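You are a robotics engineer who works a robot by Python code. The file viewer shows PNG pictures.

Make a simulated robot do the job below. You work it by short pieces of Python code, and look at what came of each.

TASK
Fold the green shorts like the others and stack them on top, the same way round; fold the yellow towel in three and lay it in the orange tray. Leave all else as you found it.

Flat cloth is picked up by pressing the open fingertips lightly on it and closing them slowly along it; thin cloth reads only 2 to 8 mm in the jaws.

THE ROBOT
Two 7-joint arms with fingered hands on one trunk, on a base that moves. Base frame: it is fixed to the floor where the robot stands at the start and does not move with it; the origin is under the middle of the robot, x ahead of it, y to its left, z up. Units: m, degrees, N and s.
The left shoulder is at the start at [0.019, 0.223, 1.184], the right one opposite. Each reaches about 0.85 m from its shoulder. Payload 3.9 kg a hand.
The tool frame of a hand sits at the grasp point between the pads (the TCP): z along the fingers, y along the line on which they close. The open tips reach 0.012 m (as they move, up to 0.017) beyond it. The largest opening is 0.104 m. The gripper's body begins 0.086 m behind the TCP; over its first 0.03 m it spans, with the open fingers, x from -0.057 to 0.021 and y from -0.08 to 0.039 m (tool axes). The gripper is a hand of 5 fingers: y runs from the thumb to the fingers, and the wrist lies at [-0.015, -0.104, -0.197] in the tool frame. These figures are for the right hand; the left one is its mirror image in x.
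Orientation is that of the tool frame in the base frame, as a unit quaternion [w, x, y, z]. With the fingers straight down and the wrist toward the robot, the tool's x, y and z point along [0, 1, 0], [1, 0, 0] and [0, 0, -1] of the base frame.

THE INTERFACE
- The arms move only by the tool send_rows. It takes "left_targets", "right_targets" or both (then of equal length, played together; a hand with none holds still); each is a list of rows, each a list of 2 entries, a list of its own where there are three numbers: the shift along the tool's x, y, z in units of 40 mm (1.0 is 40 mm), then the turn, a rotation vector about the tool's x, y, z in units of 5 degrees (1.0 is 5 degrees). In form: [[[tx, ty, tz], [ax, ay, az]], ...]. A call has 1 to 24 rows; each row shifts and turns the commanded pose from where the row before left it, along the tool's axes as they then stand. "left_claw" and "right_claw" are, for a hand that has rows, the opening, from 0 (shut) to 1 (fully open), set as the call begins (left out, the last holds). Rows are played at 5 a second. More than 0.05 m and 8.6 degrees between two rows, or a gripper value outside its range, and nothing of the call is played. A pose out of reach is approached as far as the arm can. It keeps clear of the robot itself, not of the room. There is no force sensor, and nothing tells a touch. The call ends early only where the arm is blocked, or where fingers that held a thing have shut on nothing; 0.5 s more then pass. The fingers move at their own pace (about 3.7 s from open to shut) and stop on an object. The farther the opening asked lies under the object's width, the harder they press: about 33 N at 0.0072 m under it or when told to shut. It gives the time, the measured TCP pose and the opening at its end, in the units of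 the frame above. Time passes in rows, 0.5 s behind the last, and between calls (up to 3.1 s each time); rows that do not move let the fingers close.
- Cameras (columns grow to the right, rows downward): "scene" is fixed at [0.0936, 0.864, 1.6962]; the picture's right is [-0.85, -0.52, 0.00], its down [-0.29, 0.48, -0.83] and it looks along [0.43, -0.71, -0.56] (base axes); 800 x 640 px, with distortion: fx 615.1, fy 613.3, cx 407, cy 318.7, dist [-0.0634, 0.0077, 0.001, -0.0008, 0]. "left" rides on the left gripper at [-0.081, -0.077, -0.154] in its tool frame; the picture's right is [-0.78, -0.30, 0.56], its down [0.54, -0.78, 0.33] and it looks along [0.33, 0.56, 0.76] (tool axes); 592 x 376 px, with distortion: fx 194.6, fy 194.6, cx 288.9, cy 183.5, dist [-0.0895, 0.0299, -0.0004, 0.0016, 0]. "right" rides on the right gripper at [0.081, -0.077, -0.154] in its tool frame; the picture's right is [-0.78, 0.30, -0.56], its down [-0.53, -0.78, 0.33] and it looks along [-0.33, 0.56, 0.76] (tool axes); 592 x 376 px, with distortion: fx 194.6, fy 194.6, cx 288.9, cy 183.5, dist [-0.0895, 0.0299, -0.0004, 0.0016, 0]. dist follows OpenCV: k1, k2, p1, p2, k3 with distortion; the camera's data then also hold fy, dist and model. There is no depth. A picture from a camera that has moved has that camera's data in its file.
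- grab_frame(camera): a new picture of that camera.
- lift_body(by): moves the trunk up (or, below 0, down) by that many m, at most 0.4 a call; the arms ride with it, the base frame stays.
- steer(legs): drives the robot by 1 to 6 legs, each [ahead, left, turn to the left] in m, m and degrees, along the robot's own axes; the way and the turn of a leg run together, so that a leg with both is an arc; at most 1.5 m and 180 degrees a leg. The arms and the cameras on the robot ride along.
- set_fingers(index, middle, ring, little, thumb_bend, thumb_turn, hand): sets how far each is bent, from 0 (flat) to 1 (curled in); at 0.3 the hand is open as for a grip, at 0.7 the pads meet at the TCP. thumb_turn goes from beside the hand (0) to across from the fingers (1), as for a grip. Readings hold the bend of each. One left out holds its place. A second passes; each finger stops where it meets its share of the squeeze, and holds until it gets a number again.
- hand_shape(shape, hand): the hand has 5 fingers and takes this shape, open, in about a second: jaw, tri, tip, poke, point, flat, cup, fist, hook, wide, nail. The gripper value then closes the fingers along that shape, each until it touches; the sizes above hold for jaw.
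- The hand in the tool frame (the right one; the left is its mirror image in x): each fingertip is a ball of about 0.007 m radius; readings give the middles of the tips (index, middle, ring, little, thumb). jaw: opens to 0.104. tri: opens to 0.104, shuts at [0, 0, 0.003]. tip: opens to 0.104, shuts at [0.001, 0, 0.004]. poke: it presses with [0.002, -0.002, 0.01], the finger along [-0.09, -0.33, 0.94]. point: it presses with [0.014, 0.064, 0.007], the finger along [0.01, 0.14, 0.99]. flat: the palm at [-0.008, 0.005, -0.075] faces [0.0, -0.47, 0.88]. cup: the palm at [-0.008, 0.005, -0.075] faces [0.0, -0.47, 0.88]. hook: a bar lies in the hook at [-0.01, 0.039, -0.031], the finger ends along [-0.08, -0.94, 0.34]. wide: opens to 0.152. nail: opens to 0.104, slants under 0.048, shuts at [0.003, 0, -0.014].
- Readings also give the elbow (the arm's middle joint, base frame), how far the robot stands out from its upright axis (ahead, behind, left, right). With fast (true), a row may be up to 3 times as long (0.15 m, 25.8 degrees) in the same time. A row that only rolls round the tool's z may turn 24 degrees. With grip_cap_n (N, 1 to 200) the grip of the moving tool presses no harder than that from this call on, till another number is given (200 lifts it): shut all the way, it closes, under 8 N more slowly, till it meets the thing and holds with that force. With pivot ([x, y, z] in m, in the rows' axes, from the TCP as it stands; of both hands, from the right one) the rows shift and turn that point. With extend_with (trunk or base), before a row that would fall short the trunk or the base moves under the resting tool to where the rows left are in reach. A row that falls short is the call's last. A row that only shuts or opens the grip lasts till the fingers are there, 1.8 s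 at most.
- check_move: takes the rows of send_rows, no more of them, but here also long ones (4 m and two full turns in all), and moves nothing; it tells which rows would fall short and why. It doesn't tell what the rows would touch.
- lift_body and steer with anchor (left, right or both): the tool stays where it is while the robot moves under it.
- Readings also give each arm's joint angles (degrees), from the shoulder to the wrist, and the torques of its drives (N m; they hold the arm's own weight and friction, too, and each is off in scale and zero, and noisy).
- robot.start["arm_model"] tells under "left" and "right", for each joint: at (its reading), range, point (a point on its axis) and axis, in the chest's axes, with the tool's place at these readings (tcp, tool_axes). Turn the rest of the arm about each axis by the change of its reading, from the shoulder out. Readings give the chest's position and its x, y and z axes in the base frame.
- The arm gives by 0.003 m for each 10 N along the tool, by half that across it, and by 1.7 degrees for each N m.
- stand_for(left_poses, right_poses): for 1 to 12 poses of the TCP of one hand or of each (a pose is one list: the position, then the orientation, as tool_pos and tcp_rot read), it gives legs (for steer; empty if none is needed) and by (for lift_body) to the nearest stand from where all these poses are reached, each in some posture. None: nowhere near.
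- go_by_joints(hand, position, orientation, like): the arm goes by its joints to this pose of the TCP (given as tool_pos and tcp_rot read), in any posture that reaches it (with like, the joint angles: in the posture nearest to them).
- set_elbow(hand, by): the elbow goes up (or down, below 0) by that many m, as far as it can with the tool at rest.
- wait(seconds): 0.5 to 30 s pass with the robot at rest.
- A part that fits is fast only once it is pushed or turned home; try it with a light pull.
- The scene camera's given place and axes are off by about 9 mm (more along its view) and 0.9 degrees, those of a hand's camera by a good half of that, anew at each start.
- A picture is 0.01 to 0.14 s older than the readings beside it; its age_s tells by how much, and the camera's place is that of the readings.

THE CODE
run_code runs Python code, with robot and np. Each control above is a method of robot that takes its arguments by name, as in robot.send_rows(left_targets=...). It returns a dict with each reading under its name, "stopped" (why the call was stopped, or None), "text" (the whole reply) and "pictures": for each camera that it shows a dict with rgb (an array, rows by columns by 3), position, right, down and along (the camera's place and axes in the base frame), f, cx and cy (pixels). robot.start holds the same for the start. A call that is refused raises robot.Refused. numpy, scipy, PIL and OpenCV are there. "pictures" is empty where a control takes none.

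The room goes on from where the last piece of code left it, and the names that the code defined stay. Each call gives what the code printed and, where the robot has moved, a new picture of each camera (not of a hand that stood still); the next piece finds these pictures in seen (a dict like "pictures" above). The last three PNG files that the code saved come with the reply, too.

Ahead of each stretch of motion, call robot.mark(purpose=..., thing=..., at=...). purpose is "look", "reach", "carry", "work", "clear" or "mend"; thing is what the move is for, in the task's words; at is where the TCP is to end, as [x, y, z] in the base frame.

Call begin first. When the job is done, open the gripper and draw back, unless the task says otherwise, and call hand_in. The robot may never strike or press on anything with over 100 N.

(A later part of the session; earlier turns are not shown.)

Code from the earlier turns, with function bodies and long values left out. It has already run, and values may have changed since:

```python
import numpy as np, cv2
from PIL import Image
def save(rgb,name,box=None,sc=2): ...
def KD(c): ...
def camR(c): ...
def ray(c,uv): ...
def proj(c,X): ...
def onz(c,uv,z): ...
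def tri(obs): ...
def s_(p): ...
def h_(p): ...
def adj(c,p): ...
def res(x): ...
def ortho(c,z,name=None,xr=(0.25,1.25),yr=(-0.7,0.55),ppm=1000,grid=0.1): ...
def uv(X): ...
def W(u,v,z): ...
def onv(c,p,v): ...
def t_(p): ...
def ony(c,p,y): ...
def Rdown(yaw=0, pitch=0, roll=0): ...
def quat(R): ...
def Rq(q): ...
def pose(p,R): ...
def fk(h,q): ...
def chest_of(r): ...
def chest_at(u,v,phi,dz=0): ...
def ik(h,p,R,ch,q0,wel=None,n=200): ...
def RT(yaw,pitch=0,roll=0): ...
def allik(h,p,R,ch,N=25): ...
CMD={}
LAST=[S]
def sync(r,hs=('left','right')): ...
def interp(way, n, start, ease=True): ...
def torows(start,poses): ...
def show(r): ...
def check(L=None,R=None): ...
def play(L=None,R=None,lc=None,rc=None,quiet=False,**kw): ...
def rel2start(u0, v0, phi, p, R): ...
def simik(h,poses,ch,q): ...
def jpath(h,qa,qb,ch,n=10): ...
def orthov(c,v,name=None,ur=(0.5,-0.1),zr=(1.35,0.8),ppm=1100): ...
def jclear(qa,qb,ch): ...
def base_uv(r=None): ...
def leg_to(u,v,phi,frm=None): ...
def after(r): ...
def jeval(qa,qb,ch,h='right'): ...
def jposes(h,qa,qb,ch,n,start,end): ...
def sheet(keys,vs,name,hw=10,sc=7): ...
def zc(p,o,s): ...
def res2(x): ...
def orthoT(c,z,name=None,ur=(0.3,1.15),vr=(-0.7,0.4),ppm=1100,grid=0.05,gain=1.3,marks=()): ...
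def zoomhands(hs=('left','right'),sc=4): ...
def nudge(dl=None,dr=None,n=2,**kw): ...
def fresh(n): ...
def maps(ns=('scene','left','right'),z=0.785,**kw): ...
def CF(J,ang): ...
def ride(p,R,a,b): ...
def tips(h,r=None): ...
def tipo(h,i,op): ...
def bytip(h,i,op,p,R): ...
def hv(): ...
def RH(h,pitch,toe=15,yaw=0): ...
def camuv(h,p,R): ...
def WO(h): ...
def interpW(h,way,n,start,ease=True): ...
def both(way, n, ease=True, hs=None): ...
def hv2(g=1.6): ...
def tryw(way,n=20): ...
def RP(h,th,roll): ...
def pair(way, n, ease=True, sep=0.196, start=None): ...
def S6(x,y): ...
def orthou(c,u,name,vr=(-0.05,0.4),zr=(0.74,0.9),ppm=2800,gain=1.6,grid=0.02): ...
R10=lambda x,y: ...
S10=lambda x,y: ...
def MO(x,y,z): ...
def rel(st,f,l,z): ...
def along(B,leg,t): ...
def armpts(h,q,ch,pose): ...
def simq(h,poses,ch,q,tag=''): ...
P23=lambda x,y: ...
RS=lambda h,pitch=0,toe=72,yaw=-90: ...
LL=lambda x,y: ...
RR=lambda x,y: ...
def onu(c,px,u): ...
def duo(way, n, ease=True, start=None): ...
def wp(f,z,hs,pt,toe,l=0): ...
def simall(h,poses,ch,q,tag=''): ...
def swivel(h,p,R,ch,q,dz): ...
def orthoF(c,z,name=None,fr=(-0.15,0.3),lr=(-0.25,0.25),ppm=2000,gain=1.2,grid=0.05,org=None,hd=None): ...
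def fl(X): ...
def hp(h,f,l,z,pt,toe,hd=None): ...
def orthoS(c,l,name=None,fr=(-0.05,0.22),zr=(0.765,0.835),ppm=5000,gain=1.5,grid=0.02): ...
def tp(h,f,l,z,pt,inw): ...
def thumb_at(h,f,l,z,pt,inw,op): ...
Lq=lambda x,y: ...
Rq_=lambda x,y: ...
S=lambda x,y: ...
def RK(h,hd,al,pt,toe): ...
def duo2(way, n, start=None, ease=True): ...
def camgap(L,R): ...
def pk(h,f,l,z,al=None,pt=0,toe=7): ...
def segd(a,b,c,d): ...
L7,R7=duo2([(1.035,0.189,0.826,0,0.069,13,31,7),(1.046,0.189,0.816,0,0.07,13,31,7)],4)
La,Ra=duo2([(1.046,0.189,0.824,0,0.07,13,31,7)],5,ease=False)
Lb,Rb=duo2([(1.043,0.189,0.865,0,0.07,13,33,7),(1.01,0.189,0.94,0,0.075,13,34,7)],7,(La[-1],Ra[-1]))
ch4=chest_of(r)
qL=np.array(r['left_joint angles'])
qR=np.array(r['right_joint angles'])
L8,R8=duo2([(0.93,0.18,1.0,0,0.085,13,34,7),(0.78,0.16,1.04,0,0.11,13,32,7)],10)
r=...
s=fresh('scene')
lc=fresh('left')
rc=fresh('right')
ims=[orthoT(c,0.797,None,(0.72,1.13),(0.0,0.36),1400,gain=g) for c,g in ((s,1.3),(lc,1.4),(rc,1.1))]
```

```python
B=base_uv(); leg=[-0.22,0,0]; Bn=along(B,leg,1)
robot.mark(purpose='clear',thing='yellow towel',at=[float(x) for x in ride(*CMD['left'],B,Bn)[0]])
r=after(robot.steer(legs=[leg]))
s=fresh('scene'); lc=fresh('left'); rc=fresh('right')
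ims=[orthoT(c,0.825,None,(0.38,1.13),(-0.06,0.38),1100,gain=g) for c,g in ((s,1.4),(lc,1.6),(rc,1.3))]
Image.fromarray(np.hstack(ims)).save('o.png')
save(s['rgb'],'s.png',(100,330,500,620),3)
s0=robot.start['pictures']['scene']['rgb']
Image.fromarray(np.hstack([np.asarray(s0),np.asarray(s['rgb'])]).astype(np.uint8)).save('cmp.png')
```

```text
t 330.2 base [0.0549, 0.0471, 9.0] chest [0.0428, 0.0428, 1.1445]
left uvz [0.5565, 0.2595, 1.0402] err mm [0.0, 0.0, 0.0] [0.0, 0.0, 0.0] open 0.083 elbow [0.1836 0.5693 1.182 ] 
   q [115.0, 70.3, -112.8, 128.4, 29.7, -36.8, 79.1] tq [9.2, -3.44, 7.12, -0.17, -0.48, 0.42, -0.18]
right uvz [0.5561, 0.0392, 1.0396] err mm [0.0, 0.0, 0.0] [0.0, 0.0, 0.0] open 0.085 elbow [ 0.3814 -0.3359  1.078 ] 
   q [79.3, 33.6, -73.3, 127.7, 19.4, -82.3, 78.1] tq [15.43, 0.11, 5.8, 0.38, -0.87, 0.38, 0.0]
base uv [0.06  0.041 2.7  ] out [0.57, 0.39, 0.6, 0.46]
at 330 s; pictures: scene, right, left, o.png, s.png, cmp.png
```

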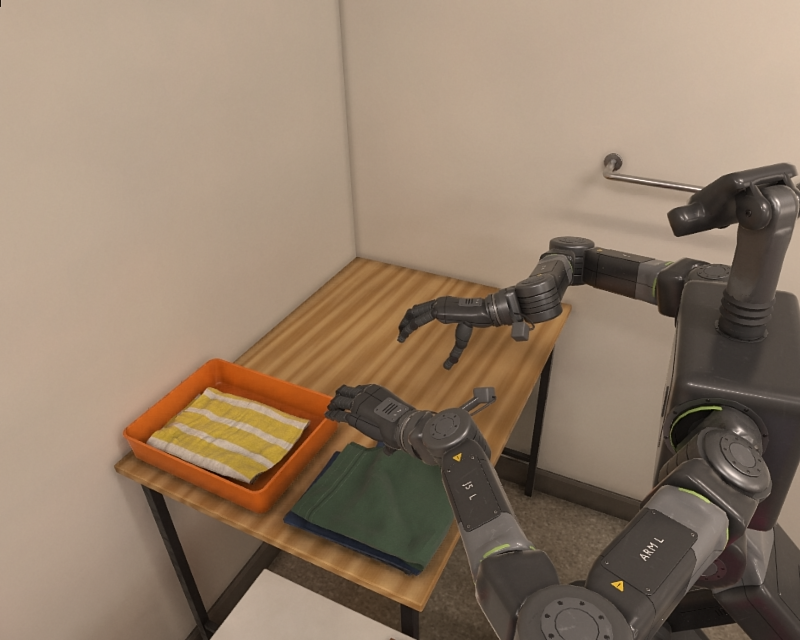

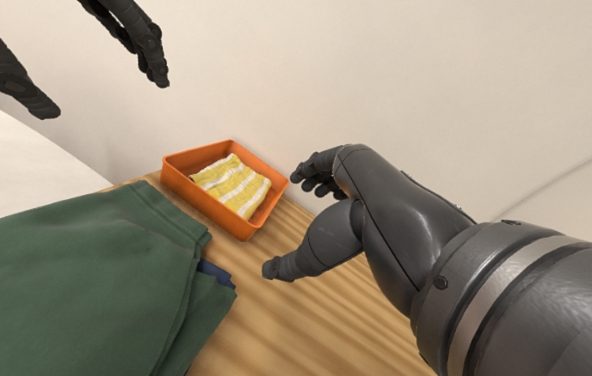

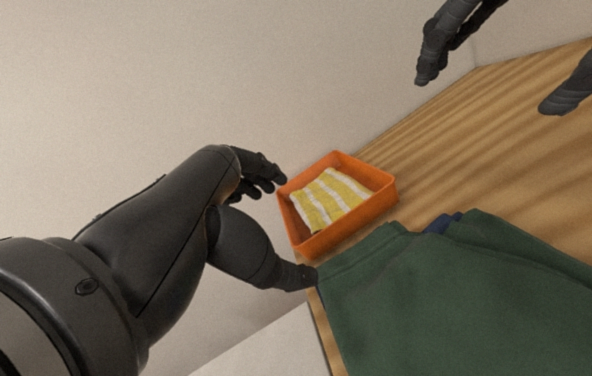

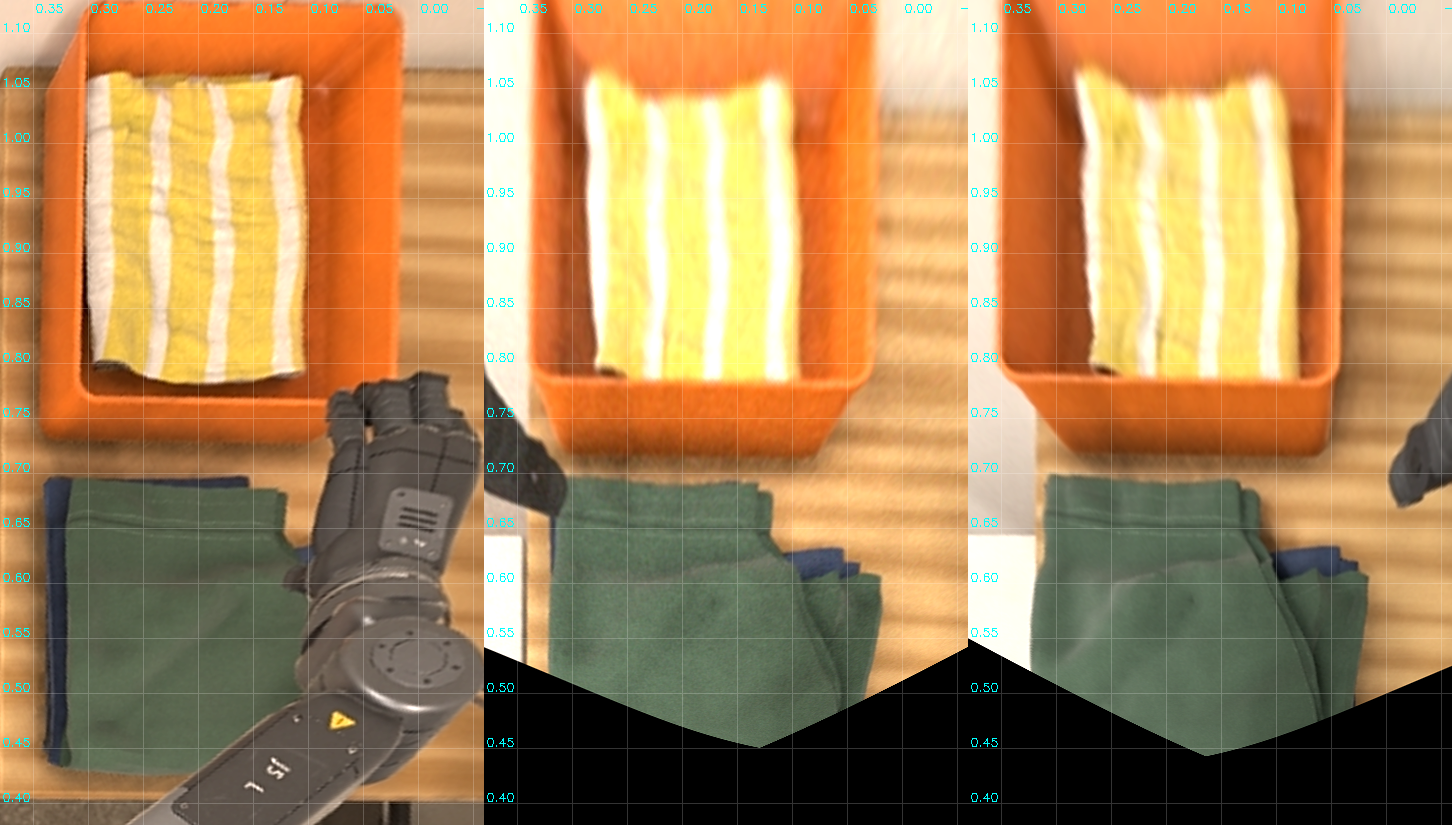

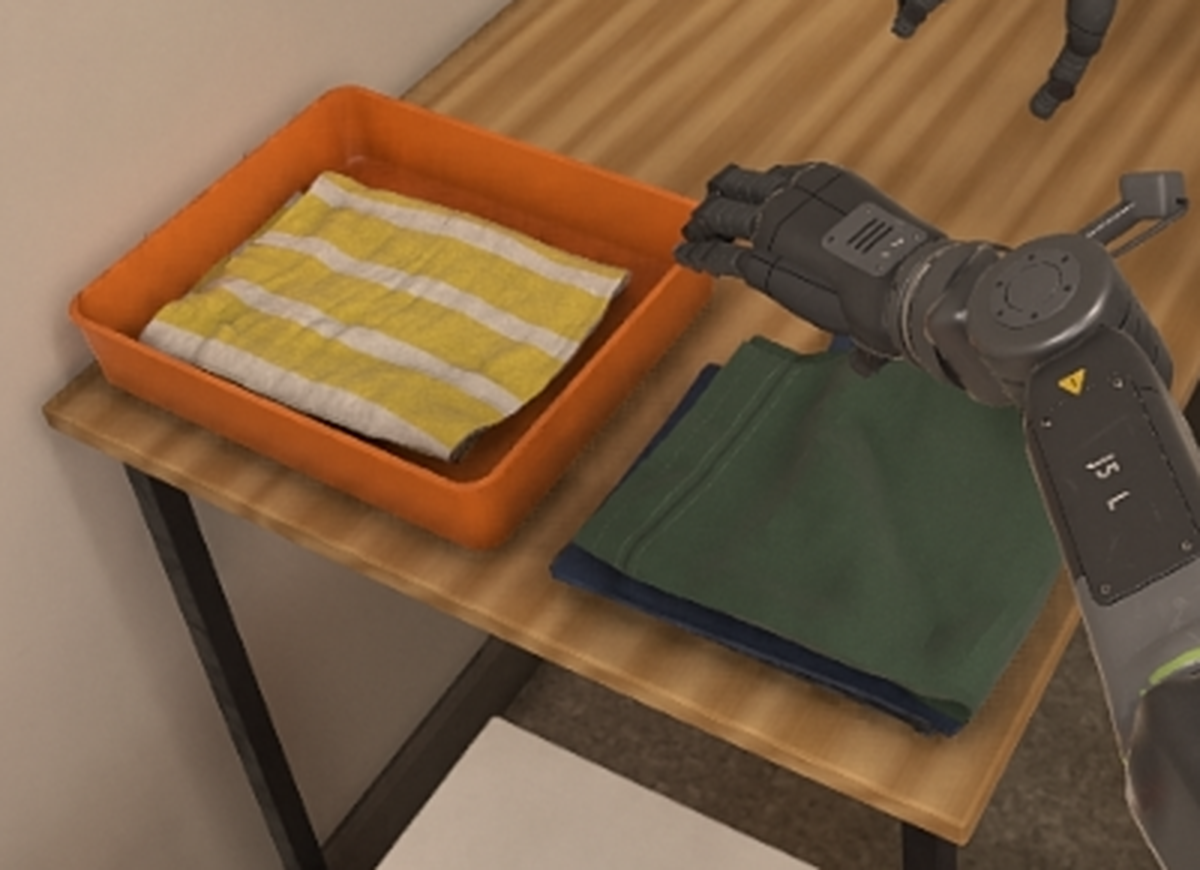

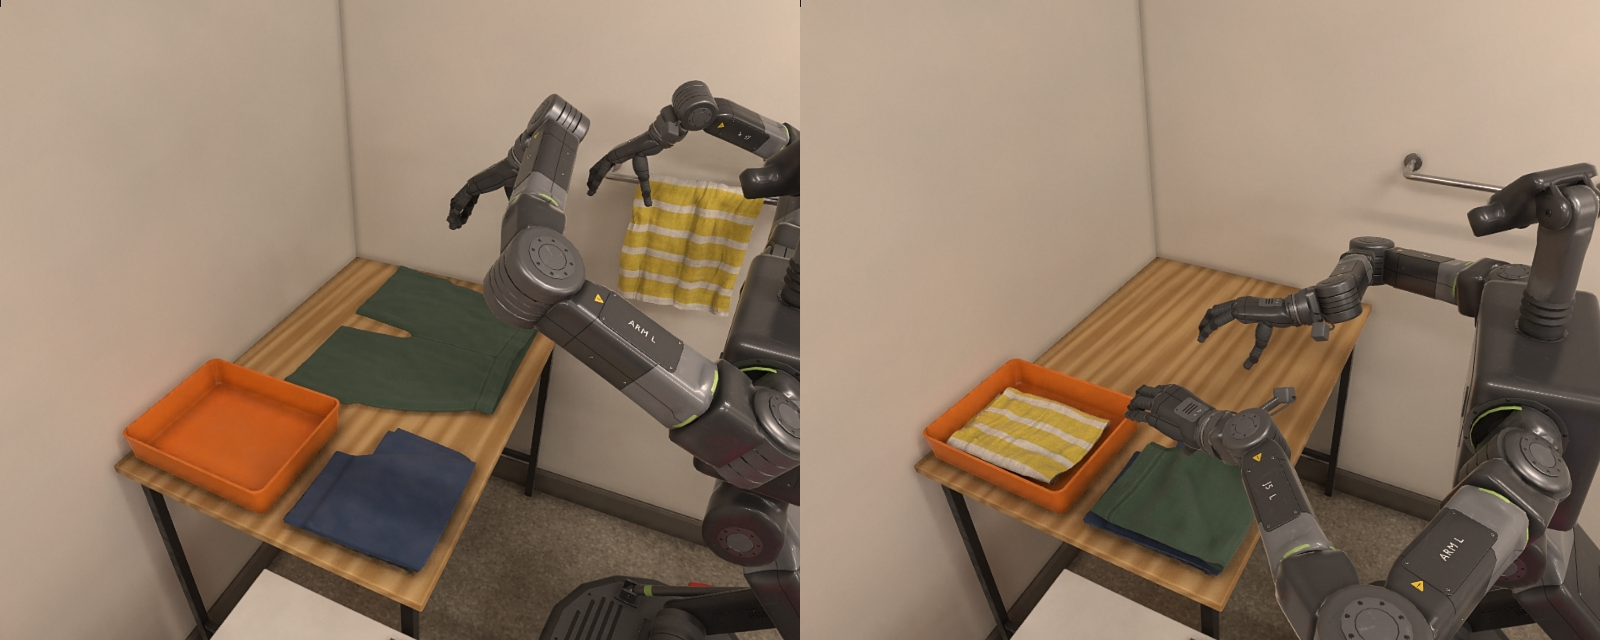

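Request:
hand_in()

```text
Handed in.
```

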